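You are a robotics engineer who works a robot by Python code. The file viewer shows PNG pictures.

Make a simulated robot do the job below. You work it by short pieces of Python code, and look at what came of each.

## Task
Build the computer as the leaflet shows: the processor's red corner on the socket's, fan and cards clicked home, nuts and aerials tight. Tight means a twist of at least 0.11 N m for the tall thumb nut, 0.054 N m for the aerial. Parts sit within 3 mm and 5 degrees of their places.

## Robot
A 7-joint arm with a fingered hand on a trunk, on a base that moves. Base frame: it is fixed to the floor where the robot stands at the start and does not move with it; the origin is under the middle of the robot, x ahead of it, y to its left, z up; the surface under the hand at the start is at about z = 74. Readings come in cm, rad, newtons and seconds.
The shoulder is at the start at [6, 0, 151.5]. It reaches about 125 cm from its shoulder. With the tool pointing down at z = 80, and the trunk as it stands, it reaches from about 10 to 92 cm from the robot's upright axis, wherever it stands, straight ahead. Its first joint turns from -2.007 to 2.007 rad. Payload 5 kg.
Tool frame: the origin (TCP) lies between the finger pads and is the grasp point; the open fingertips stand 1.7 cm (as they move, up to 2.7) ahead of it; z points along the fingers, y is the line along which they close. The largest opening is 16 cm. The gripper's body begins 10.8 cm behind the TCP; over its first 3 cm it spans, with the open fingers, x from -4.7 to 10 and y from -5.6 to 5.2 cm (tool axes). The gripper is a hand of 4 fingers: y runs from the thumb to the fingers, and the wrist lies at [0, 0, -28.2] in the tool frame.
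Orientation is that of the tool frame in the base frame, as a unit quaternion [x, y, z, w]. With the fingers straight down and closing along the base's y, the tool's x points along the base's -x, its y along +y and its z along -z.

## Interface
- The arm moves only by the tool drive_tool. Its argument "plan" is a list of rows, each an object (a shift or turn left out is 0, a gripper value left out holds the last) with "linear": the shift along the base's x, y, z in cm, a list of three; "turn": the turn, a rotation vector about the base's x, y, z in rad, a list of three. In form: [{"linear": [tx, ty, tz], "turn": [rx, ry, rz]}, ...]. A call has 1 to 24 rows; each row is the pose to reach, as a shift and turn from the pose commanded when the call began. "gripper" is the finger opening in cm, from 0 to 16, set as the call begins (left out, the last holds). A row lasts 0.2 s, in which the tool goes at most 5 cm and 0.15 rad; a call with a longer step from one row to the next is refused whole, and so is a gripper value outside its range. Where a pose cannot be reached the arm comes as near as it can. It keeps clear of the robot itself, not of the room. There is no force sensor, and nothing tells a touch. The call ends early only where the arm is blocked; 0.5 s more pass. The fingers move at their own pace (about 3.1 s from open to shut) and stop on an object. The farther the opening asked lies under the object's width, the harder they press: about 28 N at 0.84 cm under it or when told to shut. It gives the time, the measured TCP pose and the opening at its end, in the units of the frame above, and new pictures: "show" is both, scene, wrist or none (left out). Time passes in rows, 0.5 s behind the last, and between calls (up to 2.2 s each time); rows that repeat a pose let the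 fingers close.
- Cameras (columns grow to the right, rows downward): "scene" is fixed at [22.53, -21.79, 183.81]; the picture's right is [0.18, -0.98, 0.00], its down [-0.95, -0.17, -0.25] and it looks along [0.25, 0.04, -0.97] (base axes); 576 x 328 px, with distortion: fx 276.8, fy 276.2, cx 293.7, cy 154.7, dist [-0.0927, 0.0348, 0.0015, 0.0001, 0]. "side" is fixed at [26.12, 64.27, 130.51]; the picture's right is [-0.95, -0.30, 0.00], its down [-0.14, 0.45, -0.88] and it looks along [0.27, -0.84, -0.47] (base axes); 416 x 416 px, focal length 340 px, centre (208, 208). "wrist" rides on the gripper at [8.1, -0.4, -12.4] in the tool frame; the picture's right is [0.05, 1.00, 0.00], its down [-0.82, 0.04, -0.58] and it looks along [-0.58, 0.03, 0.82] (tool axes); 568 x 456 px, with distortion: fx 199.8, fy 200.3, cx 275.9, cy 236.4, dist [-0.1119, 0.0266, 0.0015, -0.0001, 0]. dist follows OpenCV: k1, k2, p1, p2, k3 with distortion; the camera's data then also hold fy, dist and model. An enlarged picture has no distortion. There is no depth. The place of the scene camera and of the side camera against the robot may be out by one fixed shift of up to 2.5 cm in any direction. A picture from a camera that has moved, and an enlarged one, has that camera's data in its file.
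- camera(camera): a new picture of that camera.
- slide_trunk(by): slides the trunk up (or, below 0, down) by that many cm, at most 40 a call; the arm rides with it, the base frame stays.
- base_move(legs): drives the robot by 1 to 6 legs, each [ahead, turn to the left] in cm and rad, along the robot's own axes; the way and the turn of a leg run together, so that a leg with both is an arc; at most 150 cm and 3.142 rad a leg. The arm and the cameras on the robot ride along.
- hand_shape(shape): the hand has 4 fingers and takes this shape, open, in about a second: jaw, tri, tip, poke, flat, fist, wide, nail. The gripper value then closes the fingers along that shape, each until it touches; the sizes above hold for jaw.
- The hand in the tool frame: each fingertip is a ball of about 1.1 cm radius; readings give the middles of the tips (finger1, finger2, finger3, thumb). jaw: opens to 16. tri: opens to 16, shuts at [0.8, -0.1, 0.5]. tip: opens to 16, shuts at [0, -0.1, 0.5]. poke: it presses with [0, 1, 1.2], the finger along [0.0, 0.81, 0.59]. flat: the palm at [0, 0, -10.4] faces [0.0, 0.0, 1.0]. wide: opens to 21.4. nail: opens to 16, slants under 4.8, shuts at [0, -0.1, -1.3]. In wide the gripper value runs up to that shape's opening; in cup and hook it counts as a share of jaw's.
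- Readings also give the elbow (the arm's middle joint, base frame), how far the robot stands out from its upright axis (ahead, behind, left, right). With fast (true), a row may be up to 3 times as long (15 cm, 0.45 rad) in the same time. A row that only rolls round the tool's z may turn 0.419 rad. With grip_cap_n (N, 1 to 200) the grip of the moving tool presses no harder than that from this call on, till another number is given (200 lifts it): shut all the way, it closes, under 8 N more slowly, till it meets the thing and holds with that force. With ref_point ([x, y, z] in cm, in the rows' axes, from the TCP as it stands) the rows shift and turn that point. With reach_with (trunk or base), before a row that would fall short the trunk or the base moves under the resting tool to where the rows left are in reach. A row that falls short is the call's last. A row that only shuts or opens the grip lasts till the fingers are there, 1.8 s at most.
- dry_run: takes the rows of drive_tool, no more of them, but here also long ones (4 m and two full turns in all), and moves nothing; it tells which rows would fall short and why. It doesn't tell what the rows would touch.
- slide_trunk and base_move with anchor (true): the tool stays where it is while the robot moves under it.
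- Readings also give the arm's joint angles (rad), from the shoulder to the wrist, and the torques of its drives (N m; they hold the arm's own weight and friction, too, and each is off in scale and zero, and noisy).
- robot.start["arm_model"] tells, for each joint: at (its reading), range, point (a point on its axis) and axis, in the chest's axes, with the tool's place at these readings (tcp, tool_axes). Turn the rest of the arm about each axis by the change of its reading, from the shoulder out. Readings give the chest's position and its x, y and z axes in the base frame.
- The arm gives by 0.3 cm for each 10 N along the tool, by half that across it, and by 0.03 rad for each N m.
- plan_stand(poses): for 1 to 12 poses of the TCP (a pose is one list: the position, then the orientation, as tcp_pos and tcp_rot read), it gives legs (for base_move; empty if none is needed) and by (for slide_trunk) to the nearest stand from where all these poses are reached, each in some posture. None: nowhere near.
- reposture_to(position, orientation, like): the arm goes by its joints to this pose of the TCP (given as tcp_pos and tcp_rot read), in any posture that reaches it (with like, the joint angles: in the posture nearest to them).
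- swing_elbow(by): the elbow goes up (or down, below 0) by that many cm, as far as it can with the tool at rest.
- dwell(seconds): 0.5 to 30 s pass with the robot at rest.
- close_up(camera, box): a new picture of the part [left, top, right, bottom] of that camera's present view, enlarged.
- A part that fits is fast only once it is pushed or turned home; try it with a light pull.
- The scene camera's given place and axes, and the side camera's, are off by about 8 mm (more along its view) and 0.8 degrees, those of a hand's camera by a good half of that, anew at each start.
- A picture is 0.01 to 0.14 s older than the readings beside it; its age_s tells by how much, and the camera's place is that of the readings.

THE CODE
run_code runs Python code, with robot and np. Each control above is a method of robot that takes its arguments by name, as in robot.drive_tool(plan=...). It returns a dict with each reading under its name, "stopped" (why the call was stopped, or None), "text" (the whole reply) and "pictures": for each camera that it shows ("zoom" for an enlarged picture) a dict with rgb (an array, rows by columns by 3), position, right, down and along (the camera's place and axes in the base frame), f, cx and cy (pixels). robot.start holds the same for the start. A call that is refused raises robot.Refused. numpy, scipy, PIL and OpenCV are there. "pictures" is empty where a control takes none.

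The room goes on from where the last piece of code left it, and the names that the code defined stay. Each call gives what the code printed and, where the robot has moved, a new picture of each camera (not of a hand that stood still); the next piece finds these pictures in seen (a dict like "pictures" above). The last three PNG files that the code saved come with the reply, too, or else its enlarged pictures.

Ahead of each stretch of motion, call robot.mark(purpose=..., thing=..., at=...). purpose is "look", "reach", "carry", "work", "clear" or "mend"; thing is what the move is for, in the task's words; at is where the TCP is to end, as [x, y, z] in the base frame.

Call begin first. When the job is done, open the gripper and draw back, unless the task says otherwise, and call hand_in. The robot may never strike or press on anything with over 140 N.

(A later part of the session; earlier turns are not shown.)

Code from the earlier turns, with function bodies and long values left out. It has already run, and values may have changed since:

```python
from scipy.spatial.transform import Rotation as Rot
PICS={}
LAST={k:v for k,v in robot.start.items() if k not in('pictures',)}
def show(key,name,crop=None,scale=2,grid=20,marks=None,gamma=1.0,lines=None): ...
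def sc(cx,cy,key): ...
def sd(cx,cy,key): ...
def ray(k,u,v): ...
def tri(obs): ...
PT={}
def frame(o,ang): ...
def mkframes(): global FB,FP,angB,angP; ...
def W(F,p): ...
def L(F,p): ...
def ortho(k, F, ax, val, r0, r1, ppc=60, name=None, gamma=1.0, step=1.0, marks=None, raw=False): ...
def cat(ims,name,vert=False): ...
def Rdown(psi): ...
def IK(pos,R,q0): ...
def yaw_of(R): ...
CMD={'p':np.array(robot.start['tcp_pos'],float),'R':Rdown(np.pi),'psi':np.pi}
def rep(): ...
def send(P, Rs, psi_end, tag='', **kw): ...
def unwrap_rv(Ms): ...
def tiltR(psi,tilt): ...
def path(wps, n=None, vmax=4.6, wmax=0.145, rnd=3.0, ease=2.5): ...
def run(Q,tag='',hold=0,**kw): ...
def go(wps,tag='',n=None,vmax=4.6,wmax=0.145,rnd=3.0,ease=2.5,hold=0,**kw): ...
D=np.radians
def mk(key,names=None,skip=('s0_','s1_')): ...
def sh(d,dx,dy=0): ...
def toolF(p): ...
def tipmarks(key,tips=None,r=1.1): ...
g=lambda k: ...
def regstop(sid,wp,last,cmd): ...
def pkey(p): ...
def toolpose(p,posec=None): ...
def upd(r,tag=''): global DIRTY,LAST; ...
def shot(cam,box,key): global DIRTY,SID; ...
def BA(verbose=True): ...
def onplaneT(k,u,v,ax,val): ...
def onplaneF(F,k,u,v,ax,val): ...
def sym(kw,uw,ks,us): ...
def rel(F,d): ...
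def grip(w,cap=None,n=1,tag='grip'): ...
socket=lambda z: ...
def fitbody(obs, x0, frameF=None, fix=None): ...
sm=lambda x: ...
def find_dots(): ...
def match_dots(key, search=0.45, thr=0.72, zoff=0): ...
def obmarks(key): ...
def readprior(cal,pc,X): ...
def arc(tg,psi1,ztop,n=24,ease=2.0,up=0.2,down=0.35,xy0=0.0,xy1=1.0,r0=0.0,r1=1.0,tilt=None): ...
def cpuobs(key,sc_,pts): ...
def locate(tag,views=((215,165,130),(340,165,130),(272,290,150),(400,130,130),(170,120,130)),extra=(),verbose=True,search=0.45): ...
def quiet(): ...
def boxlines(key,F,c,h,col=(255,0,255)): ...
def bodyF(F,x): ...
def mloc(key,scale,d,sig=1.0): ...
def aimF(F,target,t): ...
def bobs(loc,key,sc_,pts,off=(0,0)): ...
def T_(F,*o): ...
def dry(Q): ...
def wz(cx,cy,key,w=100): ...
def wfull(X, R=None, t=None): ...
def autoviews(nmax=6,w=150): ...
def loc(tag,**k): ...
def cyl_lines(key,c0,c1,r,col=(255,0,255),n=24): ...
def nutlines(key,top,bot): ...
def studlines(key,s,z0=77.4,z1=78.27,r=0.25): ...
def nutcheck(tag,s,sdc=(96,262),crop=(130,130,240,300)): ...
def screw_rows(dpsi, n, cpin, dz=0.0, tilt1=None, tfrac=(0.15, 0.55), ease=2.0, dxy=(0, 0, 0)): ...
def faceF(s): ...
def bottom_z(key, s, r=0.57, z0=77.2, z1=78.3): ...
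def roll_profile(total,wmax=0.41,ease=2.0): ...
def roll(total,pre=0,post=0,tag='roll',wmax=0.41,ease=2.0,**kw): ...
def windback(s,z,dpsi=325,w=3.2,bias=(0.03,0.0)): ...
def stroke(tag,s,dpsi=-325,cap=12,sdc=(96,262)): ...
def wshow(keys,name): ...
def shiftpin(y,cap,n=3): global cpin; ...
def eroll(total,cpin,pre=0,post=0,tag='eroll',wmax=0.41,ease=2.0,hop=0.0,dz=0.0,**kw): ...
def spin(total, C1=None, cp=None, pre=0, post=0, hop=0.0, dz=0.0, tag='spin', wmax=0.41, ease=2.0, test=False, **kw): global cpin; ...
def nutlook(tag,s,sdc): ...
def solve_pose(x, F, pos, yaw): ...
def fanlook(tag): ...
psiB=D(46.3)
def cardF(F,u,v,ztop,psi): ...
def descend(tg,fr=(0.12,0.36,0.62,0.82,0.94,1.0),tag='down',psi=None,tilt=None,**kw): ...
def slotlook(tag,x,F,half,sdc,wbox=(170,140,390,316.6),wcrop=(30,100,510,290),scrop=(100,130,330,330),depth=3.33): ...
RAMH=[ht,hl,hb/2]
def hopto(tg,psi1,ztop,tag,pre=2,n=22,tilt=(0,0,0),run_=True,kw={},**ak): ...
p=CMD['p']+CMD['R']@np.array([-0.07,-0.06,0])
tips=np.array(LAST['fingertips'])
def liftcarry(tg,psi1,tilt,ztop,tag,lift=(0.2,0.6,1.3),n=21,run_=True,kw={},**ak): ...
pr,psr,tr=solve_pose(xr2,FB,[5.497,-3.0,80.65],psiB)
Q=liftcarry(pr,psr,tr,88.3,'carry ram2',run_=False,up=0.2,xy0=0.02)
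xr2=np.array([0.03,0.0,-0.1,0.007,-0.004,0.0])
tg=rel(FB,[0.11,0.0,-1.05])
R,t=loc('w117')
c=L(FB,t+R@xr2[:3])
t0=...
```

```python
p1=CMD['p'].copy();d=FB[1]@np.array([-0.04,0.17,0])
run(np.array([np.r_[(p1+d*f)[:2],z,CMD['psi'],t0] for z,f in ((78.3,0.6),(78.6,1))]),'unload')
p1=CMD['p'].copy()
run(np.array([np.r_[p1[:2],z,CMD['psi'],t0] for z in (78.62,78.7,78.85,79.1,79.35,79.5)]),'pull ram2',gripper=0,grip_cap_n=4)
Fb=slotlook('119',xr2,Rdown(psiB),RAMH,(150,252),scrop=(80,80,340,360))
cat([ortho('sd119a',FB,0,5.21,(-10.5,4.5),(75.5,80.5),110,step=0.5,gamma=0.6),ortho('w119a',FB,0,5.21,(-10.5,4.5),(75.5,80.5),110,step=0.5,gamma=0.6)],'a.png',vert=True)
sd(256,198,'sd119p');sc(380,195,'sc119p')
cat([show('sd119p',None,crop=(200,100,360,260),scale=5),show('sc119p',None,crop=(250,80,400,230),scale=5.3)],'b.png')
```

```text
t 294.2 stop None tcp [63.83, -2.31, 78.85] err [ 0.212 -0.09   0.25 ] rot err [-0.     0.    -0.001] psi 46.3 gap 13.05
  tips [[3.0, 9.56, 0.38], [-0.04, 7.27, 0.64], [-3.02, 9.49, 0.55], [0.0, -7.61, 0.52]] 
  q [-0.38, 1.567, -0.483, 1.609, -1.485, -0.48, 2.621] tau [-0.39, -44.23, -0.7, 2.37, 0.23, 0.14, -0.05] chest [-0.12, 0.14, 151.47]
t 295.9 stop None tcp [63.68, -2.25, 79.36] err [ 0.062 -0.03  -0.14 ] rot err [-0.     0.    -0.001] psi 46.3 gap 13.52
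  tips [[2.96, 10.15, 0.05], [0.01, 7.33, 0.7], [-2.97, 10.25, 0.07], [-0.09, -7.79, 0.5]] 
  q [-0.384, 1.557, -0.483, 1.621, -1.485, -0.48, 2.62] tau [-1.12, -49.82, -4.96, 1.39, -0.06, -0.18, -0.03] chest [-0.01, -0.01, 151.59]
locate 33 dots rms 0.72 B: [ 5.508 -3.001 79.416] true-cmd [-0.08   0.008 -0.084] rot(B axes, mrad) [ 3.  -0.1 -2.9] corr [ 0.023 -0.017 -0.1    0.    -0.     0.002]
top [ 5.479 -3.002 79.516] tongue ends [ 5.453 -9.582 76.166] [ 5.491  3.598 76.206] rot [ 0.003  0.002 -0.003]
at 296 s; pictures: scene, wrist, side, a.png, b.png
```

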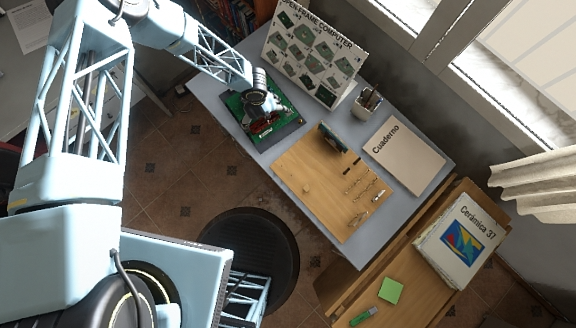

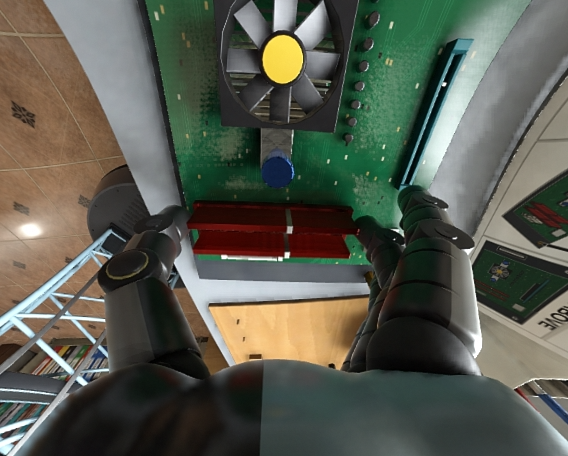

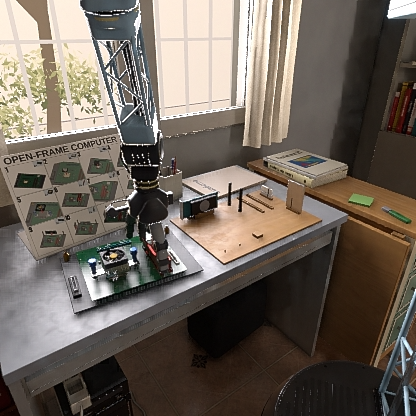

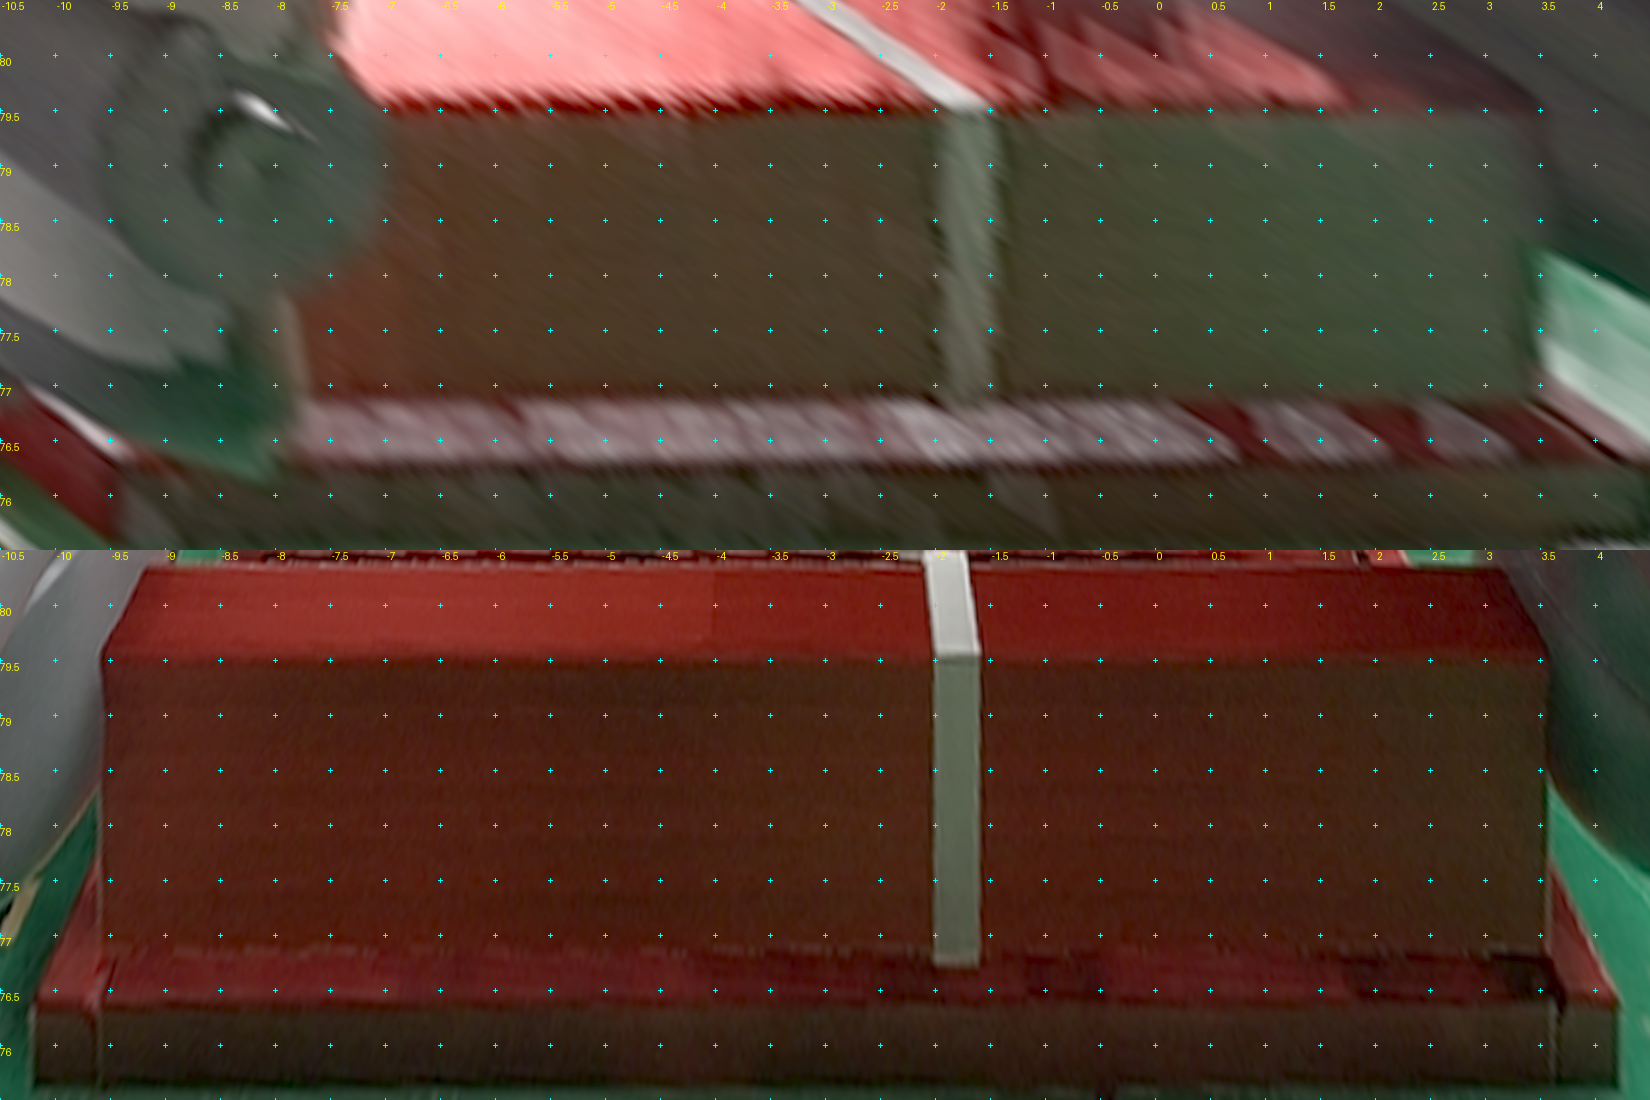

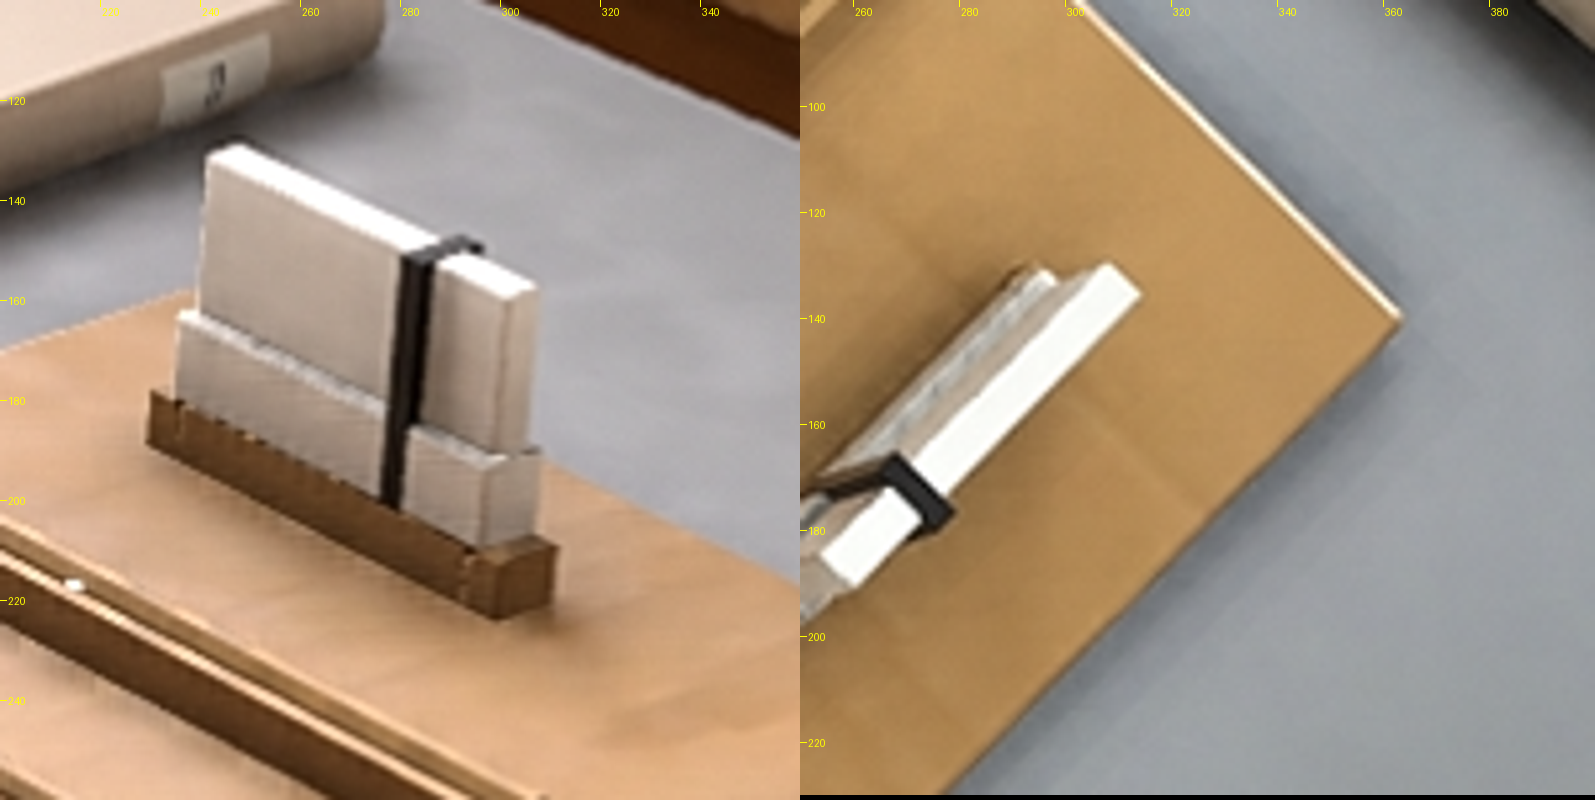

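```python
def uvs(x,y,off,sc_,dx=0): return (off[0]+(x-dx)/sc_,off[1]+y/sc_)
pp={}
for n,s_,c_,w_ in [('BL',(207,157),(1109,264),(1719,466)),('BR',(240,145),(1141,295),(1711,507)),('FL',(507,302),(821,556),(1159,447)),('FR',(538,289),(853,587),(1157,489))]:
    X=tri([('sd119p',*uvs(*s_,(200,100),5)),('sc119p',*uvs(*c_,(250,80),5.3,800)),('w114p',*uvs(*w_,(0,0),1.6,990))]);pp[n]=X;PT['plug'+n]=X;print(n,L(FP,X))
print(L(FP,np.mean(list(pp.values()),0)))
shot('wrist',[200,225,310,313.3],'w119s');sd(175,258,'sd119s')
cat([ortho('w111a',FB,2,76.8,(9,12.5),(-9,-1),110,step=0.5,gamma=1.5),ortho('sd114b',FB,2,76.8,(9,12.5),(-9,-1),110,step=0.5,gamma=1.5),ortho('w6e',FB,2,76.8,(9,12.5),(-9,-1),110,step=0.5,gamma=1.5),ortho('w96c',FB,2,76.8,(9,12.5),(-9,-1),110,step=0.5,gamma=1.5)],'a.png')
```

```text
BL [17.241 11.13  78.966]
BR [17.779 11.127 78.997]
FL [17.242  5.837 78.944]
FR [17.761  5.827 78.992]
[17.506  8.48  78.975]
at 296 s; pictures: a.png
```

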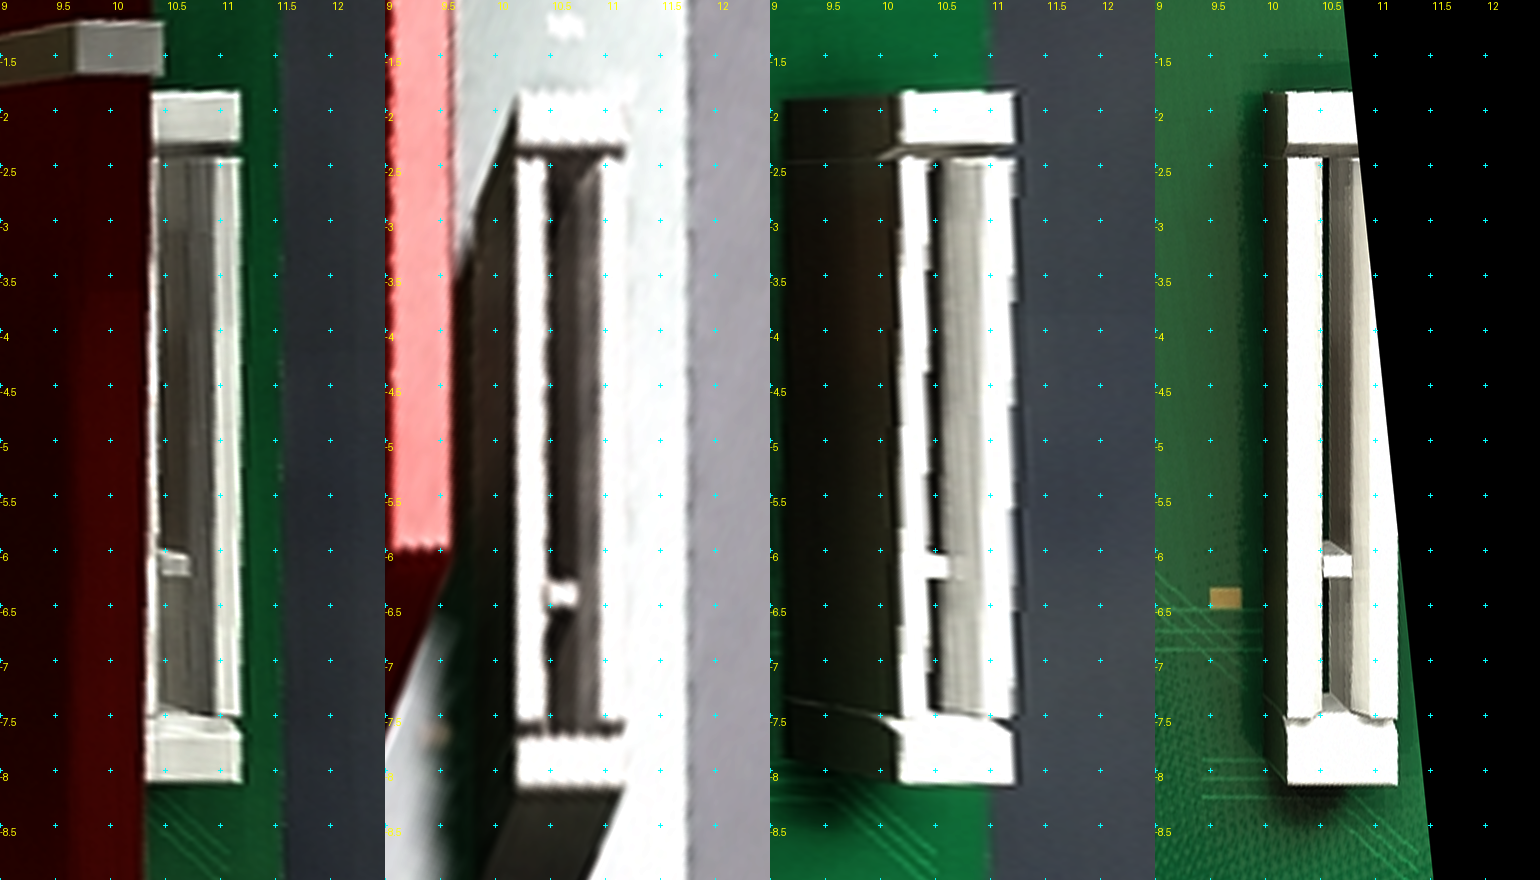

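```python
p0=CMD['p'].copy()
robot.mark(purpose='clear',thing='second memory card',at=[float(x) for x in p0+[0,0,3.6]])
run(np.array([np.r_[p0+[0,0,z],CMD['psi'],CMD['tilt']] for z in (0.0,0.25,1.1,2.4,3.3,3.6)]),'release ram2',gripper=14.4)
psiP2=D(233.24);psiB2=D(226.3)
tg=W(FP,[17.505+0.1,8.48-0.05,78.85])
Q=arc(tg,psiP2,88.3,n=24,up=0.2,down=0.24,xy0=0.03,xy1=0.8,r0=0.0,r1=0.8,tilt=[0,0,0])
print(np.round(np.c_[L(FP,Q[:,:3]),np.degrees(Q[:,3])],1))
```

```text
t 298.3 stop None tcp [63.77, -2.21, 82.9] err [ 0.152  0.01  -0.2  ] rot err [-0.004 -0.001 -0.003] psi 46.3 gap 14.43
  tips [[2.95, 12.17, -1.15], [0.01, 8.15, 0.65], [-2.95, 12.41, -1.5], [-0.02, -8.55, 0.54]] 
  q [-0.394, 1.491, -0.496, 1.689, -1.501, -0.489, 2.613] tau [-0.98, -45.79, -3.95, 2.47, 0.21, 0.13, -0.15] chest [-0.03, -0.01, 151.59]
arc max step 4.71 cm 0.177 rad
[[-36.8  -4.   83.3  51.4]
 [-36.4  -3.9  84.4  61.5]
 [-35.2  -3.6  86.   71.7]
 [-33.1  -3.1  87.6  81.9]
 [-30.3  -2.5  88.3  92. ]
 [-26.9  -1.7  88.3 102.2]
 [-23.   -0.8  88.3 112.3]
 [-18.8   0.1  88.3 122.5]
 [-14.4   1.1  88.3 132.7]
 [ -9.8   2.2  88.3 142.8]
 [ -5.2   3.2  88.3 153. ]
 [ -0.7   4.2  88.3 163.1]
 [  3.5   5.2  88.3 173.3]
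 [  7.4   6.1  88.3 183.5]
 [ 10.9   6.9  88.3 193.6]
 [ 13.7   7.5  88.3 203.8]
 [ 15.9   8.   88.3 213.9]
 [ 17.2   8.3  88.3 224.1]
 [ 17.6   8.4  87.5 233.2]
 [ 17.6   8.4  85.4 233.2]
 [ 17.6   8.4  82.9 233.2]
 [ 17.6   8.4  80.6 233.2]
 [ 17.6   8.4  79.1 233.2]
 [ 17.6   8.4  78.8 233.2]]
at 298 s; pictures: scene, wrist, side
```

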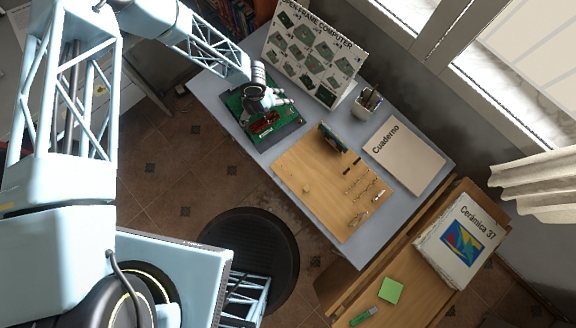

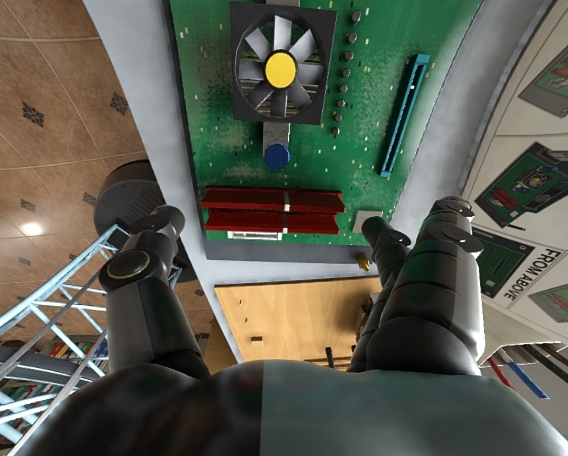

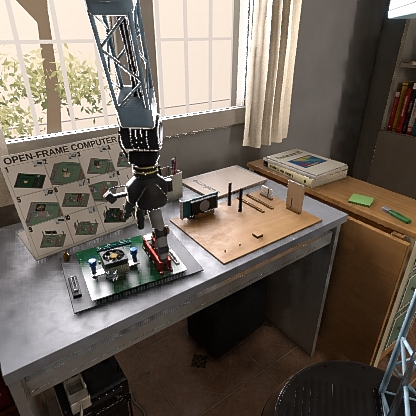

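```python
robot.mark(purpose='reach',thing='white 12 V plug',at=[float(x) for x in tg])
tg1=tg.copy();tg1[2]=87.5
Q=arc(tg1,psiP2,88.0,n=24,up=0.25,down=0.15,xy0=0.02,xy1=0.98,r0=0.0,r1=1.0,tilt=[0,0,0])
assert dry(Q)
run(Q,'above plug',gripper=6.7)
PLH=[0.275,2.65,1.04]
Fp=cardF(FP,17.505,8.48,78.98,psiP2)
shot('wrist',[220,90,420,250.6],'w120a');sd(282,190,'sd120a');sc(380,200,'sc120a')
R,t=toolpose(PICS['w120a']);print('plug in tool',(Fp[0]-t)@R)
cat([show('w120a',None,scale=2,gamma=0.7,lines=boxlines('w120a',Fp,[0,0,1.04],PLH,(0,255,0))),show('sd120a',None,scale=1.8,gamma=0.7)],'a.png')
```

```text
arc max step 3.78 cm 0.142 rad
every row is in reach
t 303.4 stop None tcp [41.1, -53.22, 87.45] err [ 0.079 -0.023 -0.05 ] rot err [ 0.005 -0.002  0.004] psi 233.2 gap 6.69
  tips [[2.96, 12.54, -1.52], [-0.05, 4.37, 0.7], [-3.01, 12.45, -1.45], [0.05, -4.72, 0.34]] 
  q [0.194, 1.862, -1.126, 1.595, -1.237, -1.159, -1.29] tau [-0.76, -41.56, -8.6, 6.03, -0.13, -0.02, 0.03] chest [-0.04, -0.12, 151.81]
plug in tool [-0.036 -0.062  8.508]
at 303 s; pictures: scene, wrist, side, a.png
```

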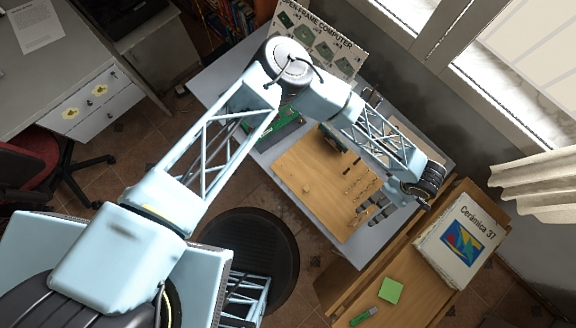

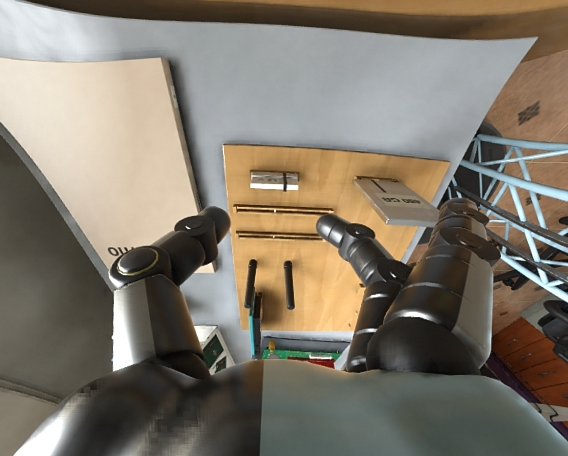

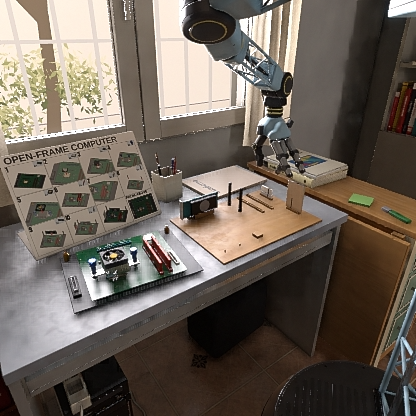

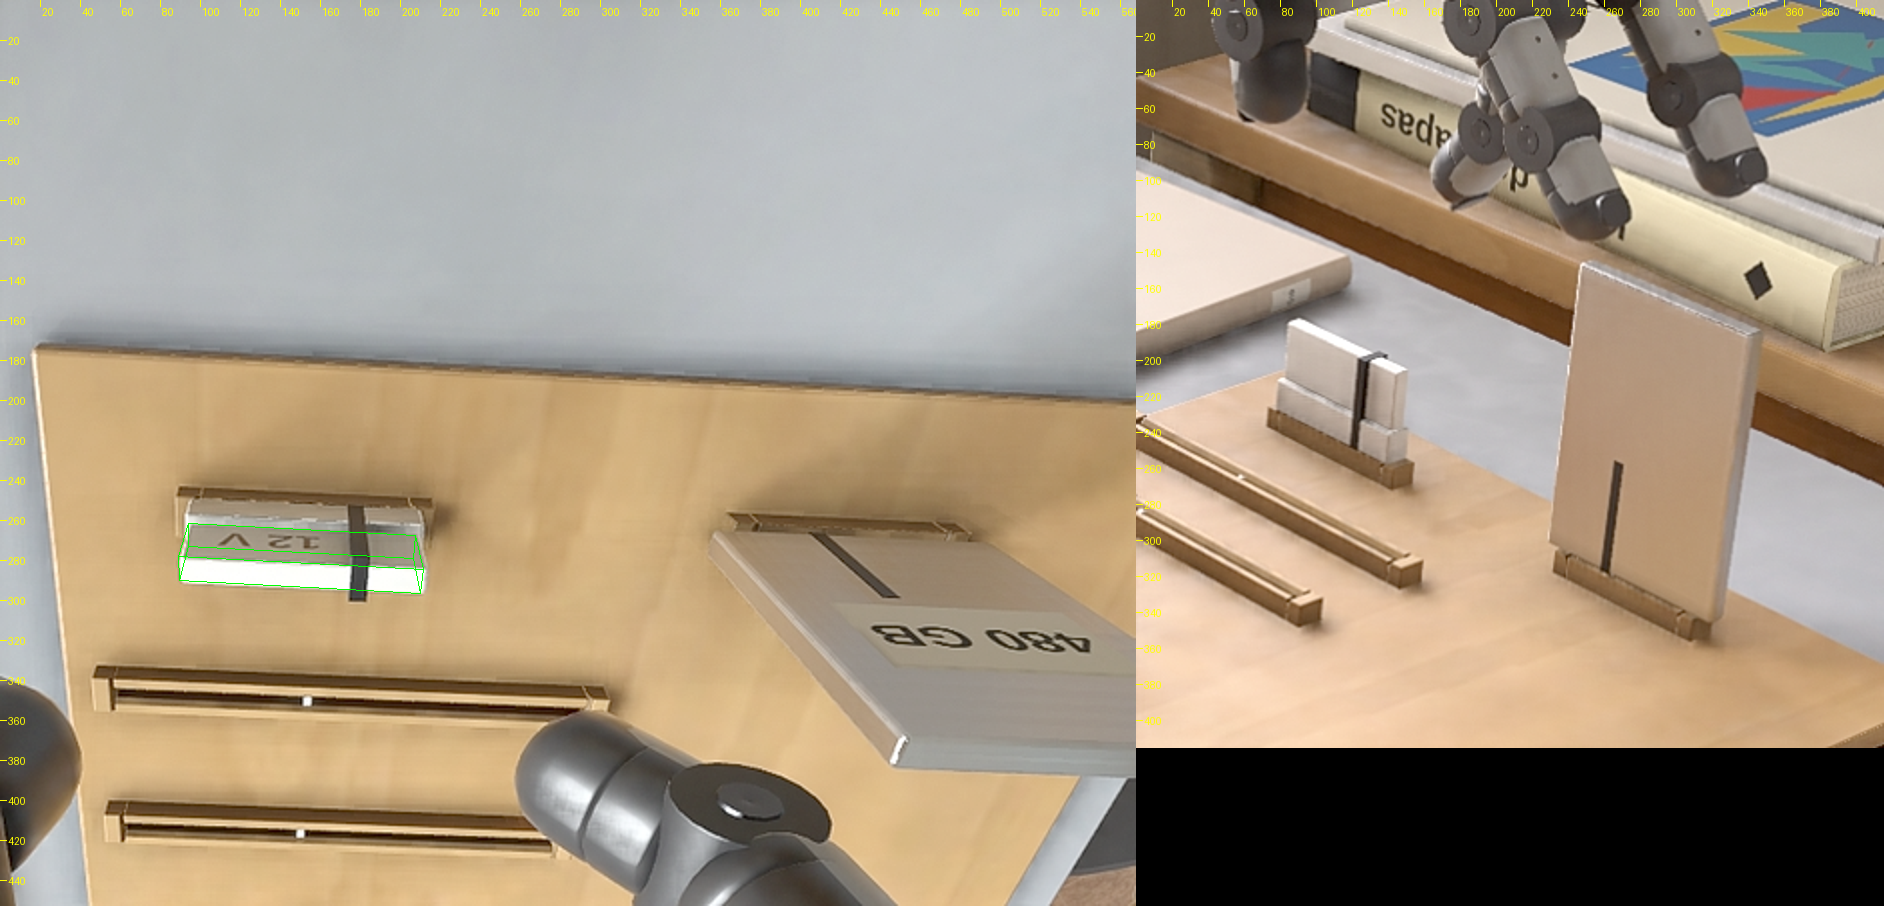

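```python
shot('wrist',[335,160,455,256.3],'w120s')
tg=CMD['p']+CMD['R']@np.array([-0.02,-0.04,0]);tg[2]=78.8
descend(tg,fr=(0.05,0.17,0.35,0.55,0.73,0.87,0.96,1.0),tag='plug down',psi=CMD['psi']-0.003)
shot('wrist',[200,160,360,288.4],'w121a');sd(282,190,'sd121a')
cat([show('w121a',None,scale=2,gamma=0.7,lines=boxlines('w121a',Fp,[0,0,1.04],PLH,(0,255,0))),show('sd121a',None,scale=1.8,gamma=0.7)],'a.png')
```

```text
t 305.4 stop None tcp [41.25, -53.12, 78.85] err [0.185 0.085 0.05 ] rot err [-0.    -0.004 -0.004] psi 233.1 gap 6.69
  tips [[2.96, 12.54, -1.52], [-0.05, 4.37, 0.7], [-3.01, 12.45, -1.45], [0.05, -4.72, 0.34]] 
  q [0.283, 1.89, -0.984, 1.44, -1.267, -0.974, -1.267] tau [-2.12, -42.87, -9.51, 5.86, -0.11, 0.2, -0.34] chest [-0.04, 0.0, 151.75]
at 305 s; pictures: scene, wrist, side, a.png
```

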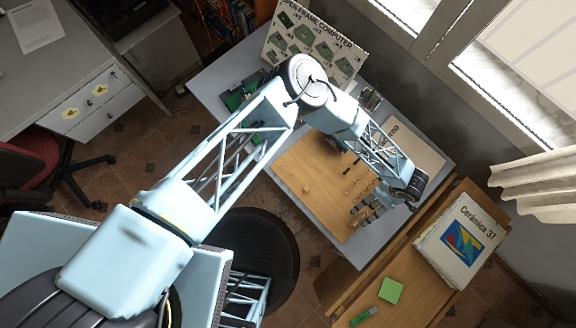

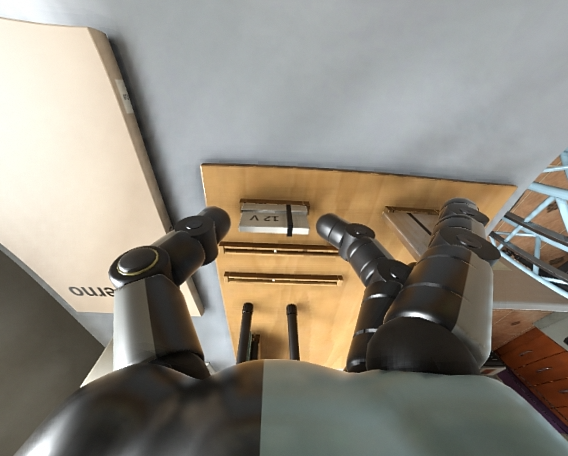

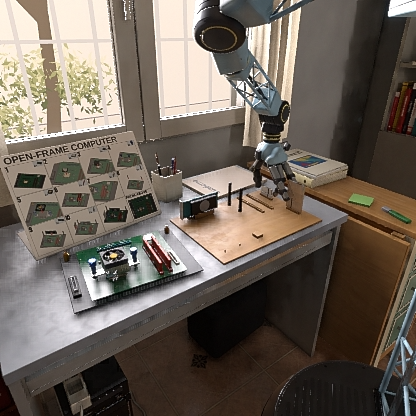

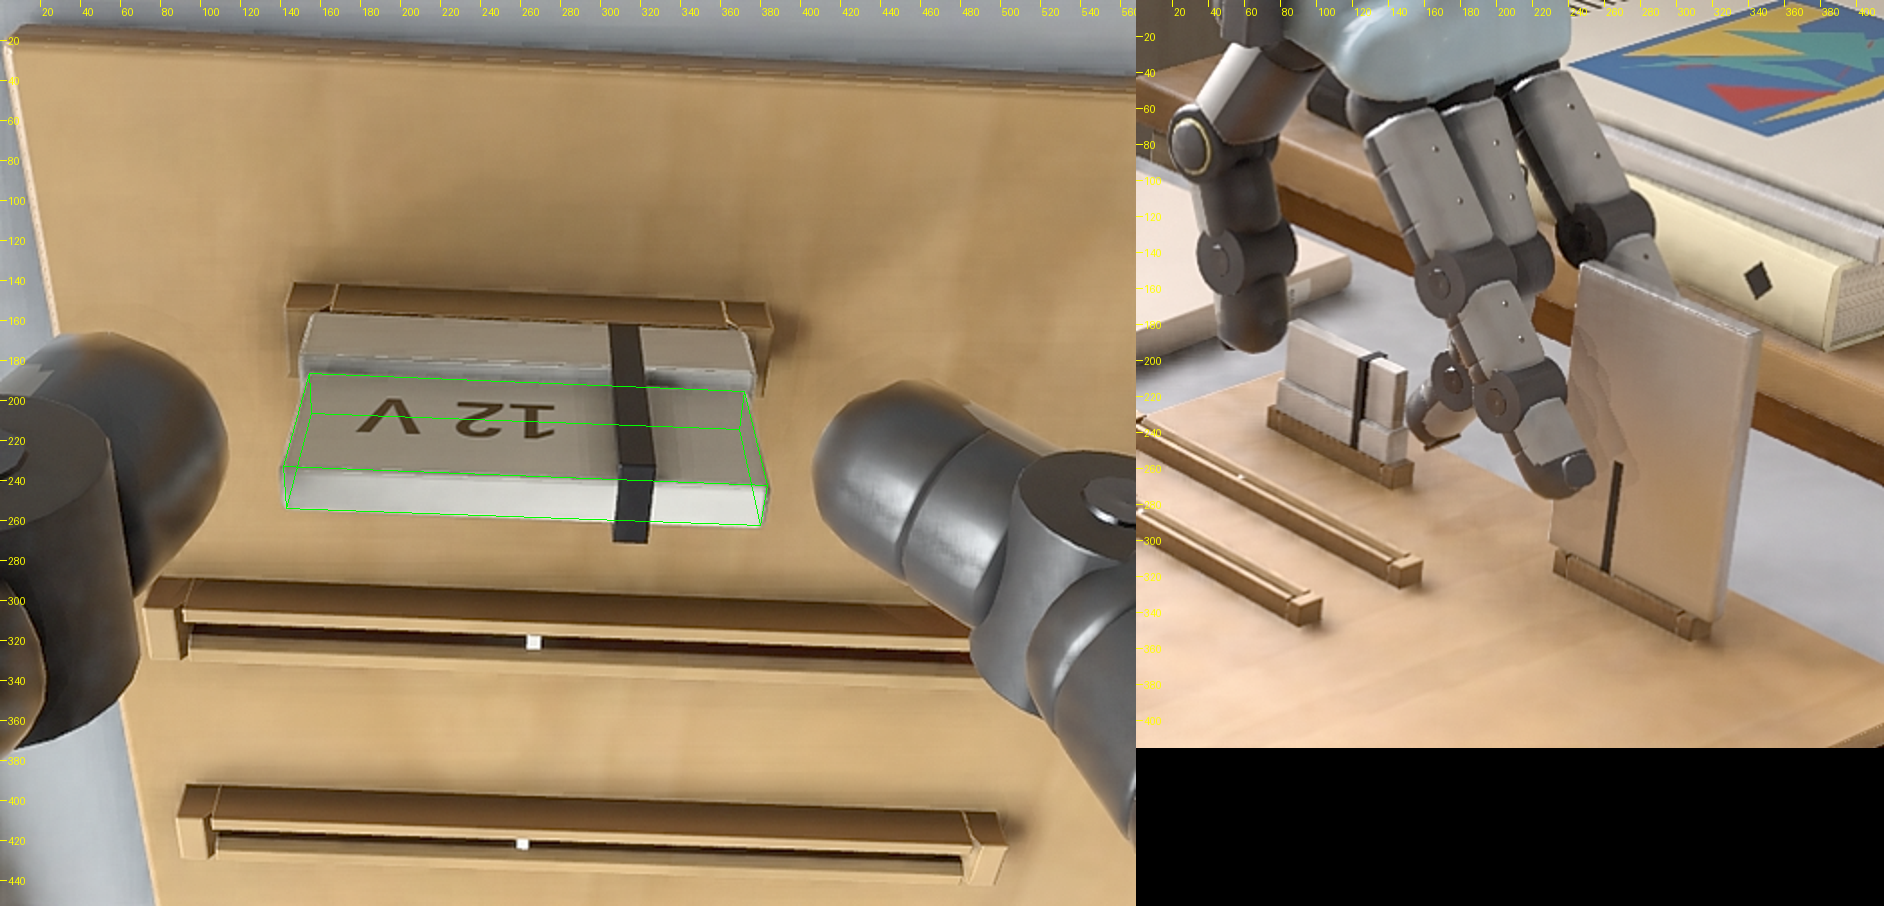

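```python
PT['hold2k']=tri([('w121a',533.5/2,642/2),('sd119p',200+74/5,100+584/5),('w120a',307/2,701/2)]);print(L(FP,PT['hold2k']))
R,t=mloc('w121a',2,dict(hold1k=(522.5,844),plugBL=(284,510),plugFL=(762,527),plugBR=(280,467),plugFR=(769,487)),sig=0.7)
print('plug in tool',(Fp[0]-t)@R, Rot.from_matrix(R.T@Fp[1]).as_rotvec())
```

```text
[12.526  8.152 75.522]
mloc res [ 0.6  0.5 -0.1 -1.8 -0.8 -1.6  0.4  0.7  0.   1. ] corr [ 0.026  0.05  -0.104  0.002 -0.     0.002] 
 P: [17.51   8.499 78.74 ] true-cmd [-0.075  0.029 -0.06 ] rot [ 1.6  2.4 -3.6]
plug in tool [-0.006  0.019 -0.24 ] [-0.002  0.002 -0.007]
at 305 s; pictures: none, as the robot has not moved
```

```python
p=CMD['p'].copy()
run(np.array([np.r_[p,CMD['psi']+0.005,0,0,0]]*6),'grip plug',gripper=0,grip_cap_n=10)
shot('wrist',[200,160,360,288.4],'w122a')
tips=np.array(LAST['fingertips']);print(tips[1,1]-tips[3,1])
xp=np.array([0.0,0.0,-0.22,0.0,0.0,0.0])
pr,psr,tr=solve_pose(xp,FB,[10.70,-4.98,81.25],psiB2)
Q=liftcarry(pr,psr,tr,88.7,'carry plug',run_=False,up=0.17,xy0=0.1,xy1=0.93,down=0.25)
show('w122a','a.png',scale=2,gamma=0.7,lines=boxlines('w122a',bodyF(toolF('w122a'),xp),[0,0,1.04],PLH,(0,255,0)))
```

```text
t 307.0 stop None tcp [41.26, -53.12, 78.83] err [0.195 0.085 0.03 ] rot err [ 0.    -0.004 -0.002] psi 233.4 gap 4.84
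  tips [[2.88, 11.27, -0.56], [0.05, 3.4, 0.61], [-2.99, 11.06, -0.26], [-0.01, -3.84, 0.37]] 
  q [0.283, 1.892, -0.986, 1.438, -1.267, -0.976, -1.274] tau [-1.25, -43.18, -9.21, 4.56, -0.04, 0.03, -0.25] chest [-0.05, 0.02, 151.75]
7.24
arc max step 4.66 cm 0.011 rad
[[ 17.6   8.5  79.  233.4]
 [ 17.6   8.5  79.9 233.4]
 [ 17.6   8.5  81.5 233.4]
 [ 17.6   8.5  83.7 233.4]
 [ 17.6   8.5  86.  233.4]
 [ 17.5   8.4  87.9 233.4]
 [ 16.4   8.1  88.7 233.4]
 [ 14.6   7.6  88.7 233.4]
 [ 11.9   6.7  88.7 233. ]
 [  8.6   5.8  88.7 232.4]
 [  4.9   4.6  88.7 231.8]
 [  0.8   3.4  88.7 231.1]
 [ -3.6   2.   88.7 230.5]
 [ -8.1   0.7  88.7 229.8]
 [-12.5  -0.7  88.7 229.2]
 [-16.8  -2.   88.7 228.5]
 [-20.8  -3.2  88.7 227.9]
 [-24.4  -4.3  88.7 227.3]
 [-27.4  -5.2  88.5 226.6]
 [-29.7  -5.9  87.  226.3]
 [-31.3  -6.4  84.9 226.3]
 [-31.9  -6.5  82.7 226.3]
 [-31.9  -6.6  81.2 226.3]
 [-31.9  -6.6  81.  226.3]]
every row is in reach
at 307 s; pictures: scene, wrist, side, a.png
```

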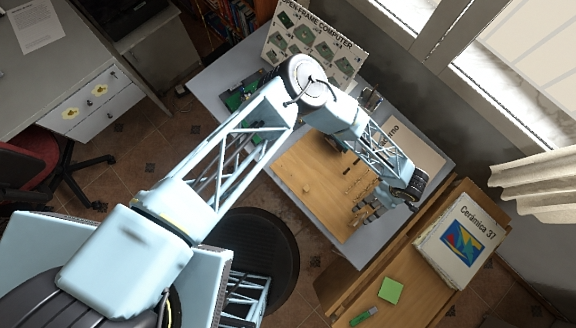

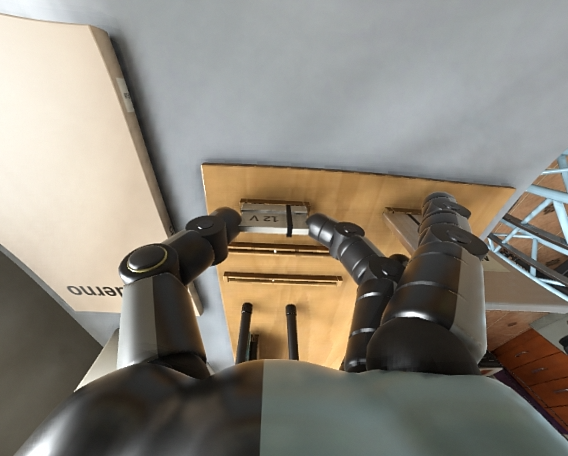

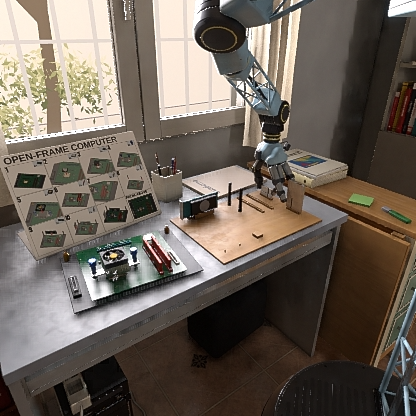

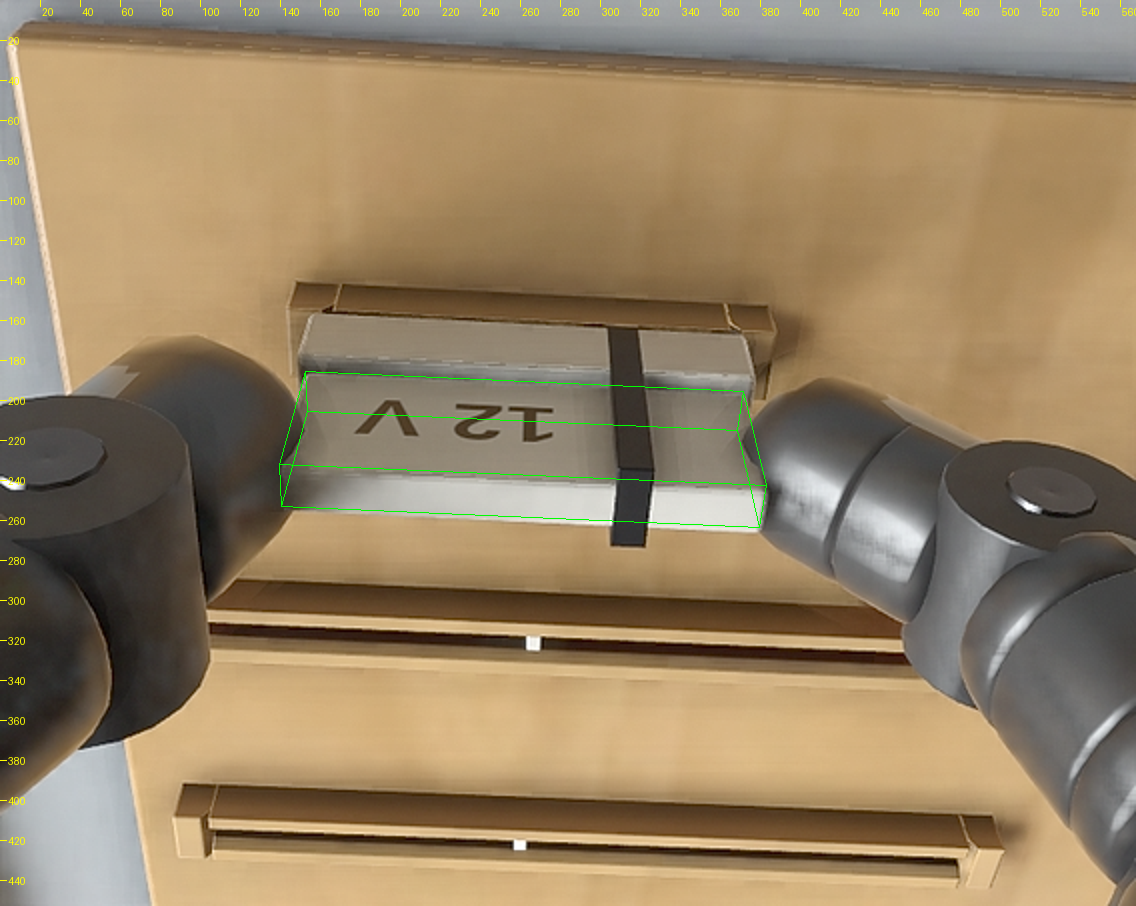

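```python
robot.mark(purpose='carry',thing='white 12 V plug',at=[float(x) for x in W(FB,[10.7,-4.98,80.0])])
run(Q,'carry plug')
xp=np.array([-0.02,0.0,-0.25,0.0,0.005,0.0])
Fb=slotlook('123',xp,Rdown(psiB2),PLH,(172,255),wbox=(200,160,360,288.4),wcrop=(80,80,460,330),scrop=(100,110,320,340),depth=3.88)
```

```text
t 312.3 stop None tcp [58.89, -4.42, 80.98] err [ 0.228  0.135 -0.05 ] rot err [0.    0.    0.002] psi 226.3 gap 4.81
  tips [[3.03, 9.93, 0.45], [0.05, 3.4, 0.61], [-2.96, 10.3, 0.23], [-0.05, -3.71, 0.43]] 
  q [-0.513, 1.62, -0.635, 1.754, -1.255, -0.675, -0.658] tau [-0.07, -43.77, -5.06, 5.43, -0.14, -0.14, -0.22] chest [0.05, 0.08, 151.86]
locate 34 dots rms 0.70 B: [10.701 -4.911 81.026] true-cmd [ 0.001  0.069 -0.004] rot(B axes, mrad) [-1.5  1.1  3.3] corr [-0.016 -0.051 -0.023  0.001 -0.     0.002]
top [10.681 -4.911 81.276] tongue ends [10.687 -2.266 77.393] [10.705 -7.566 77.4  ] rot [-0.002 -0.004  0.003]
at 312 s; pictures: scene, wrist, side, a.png
```

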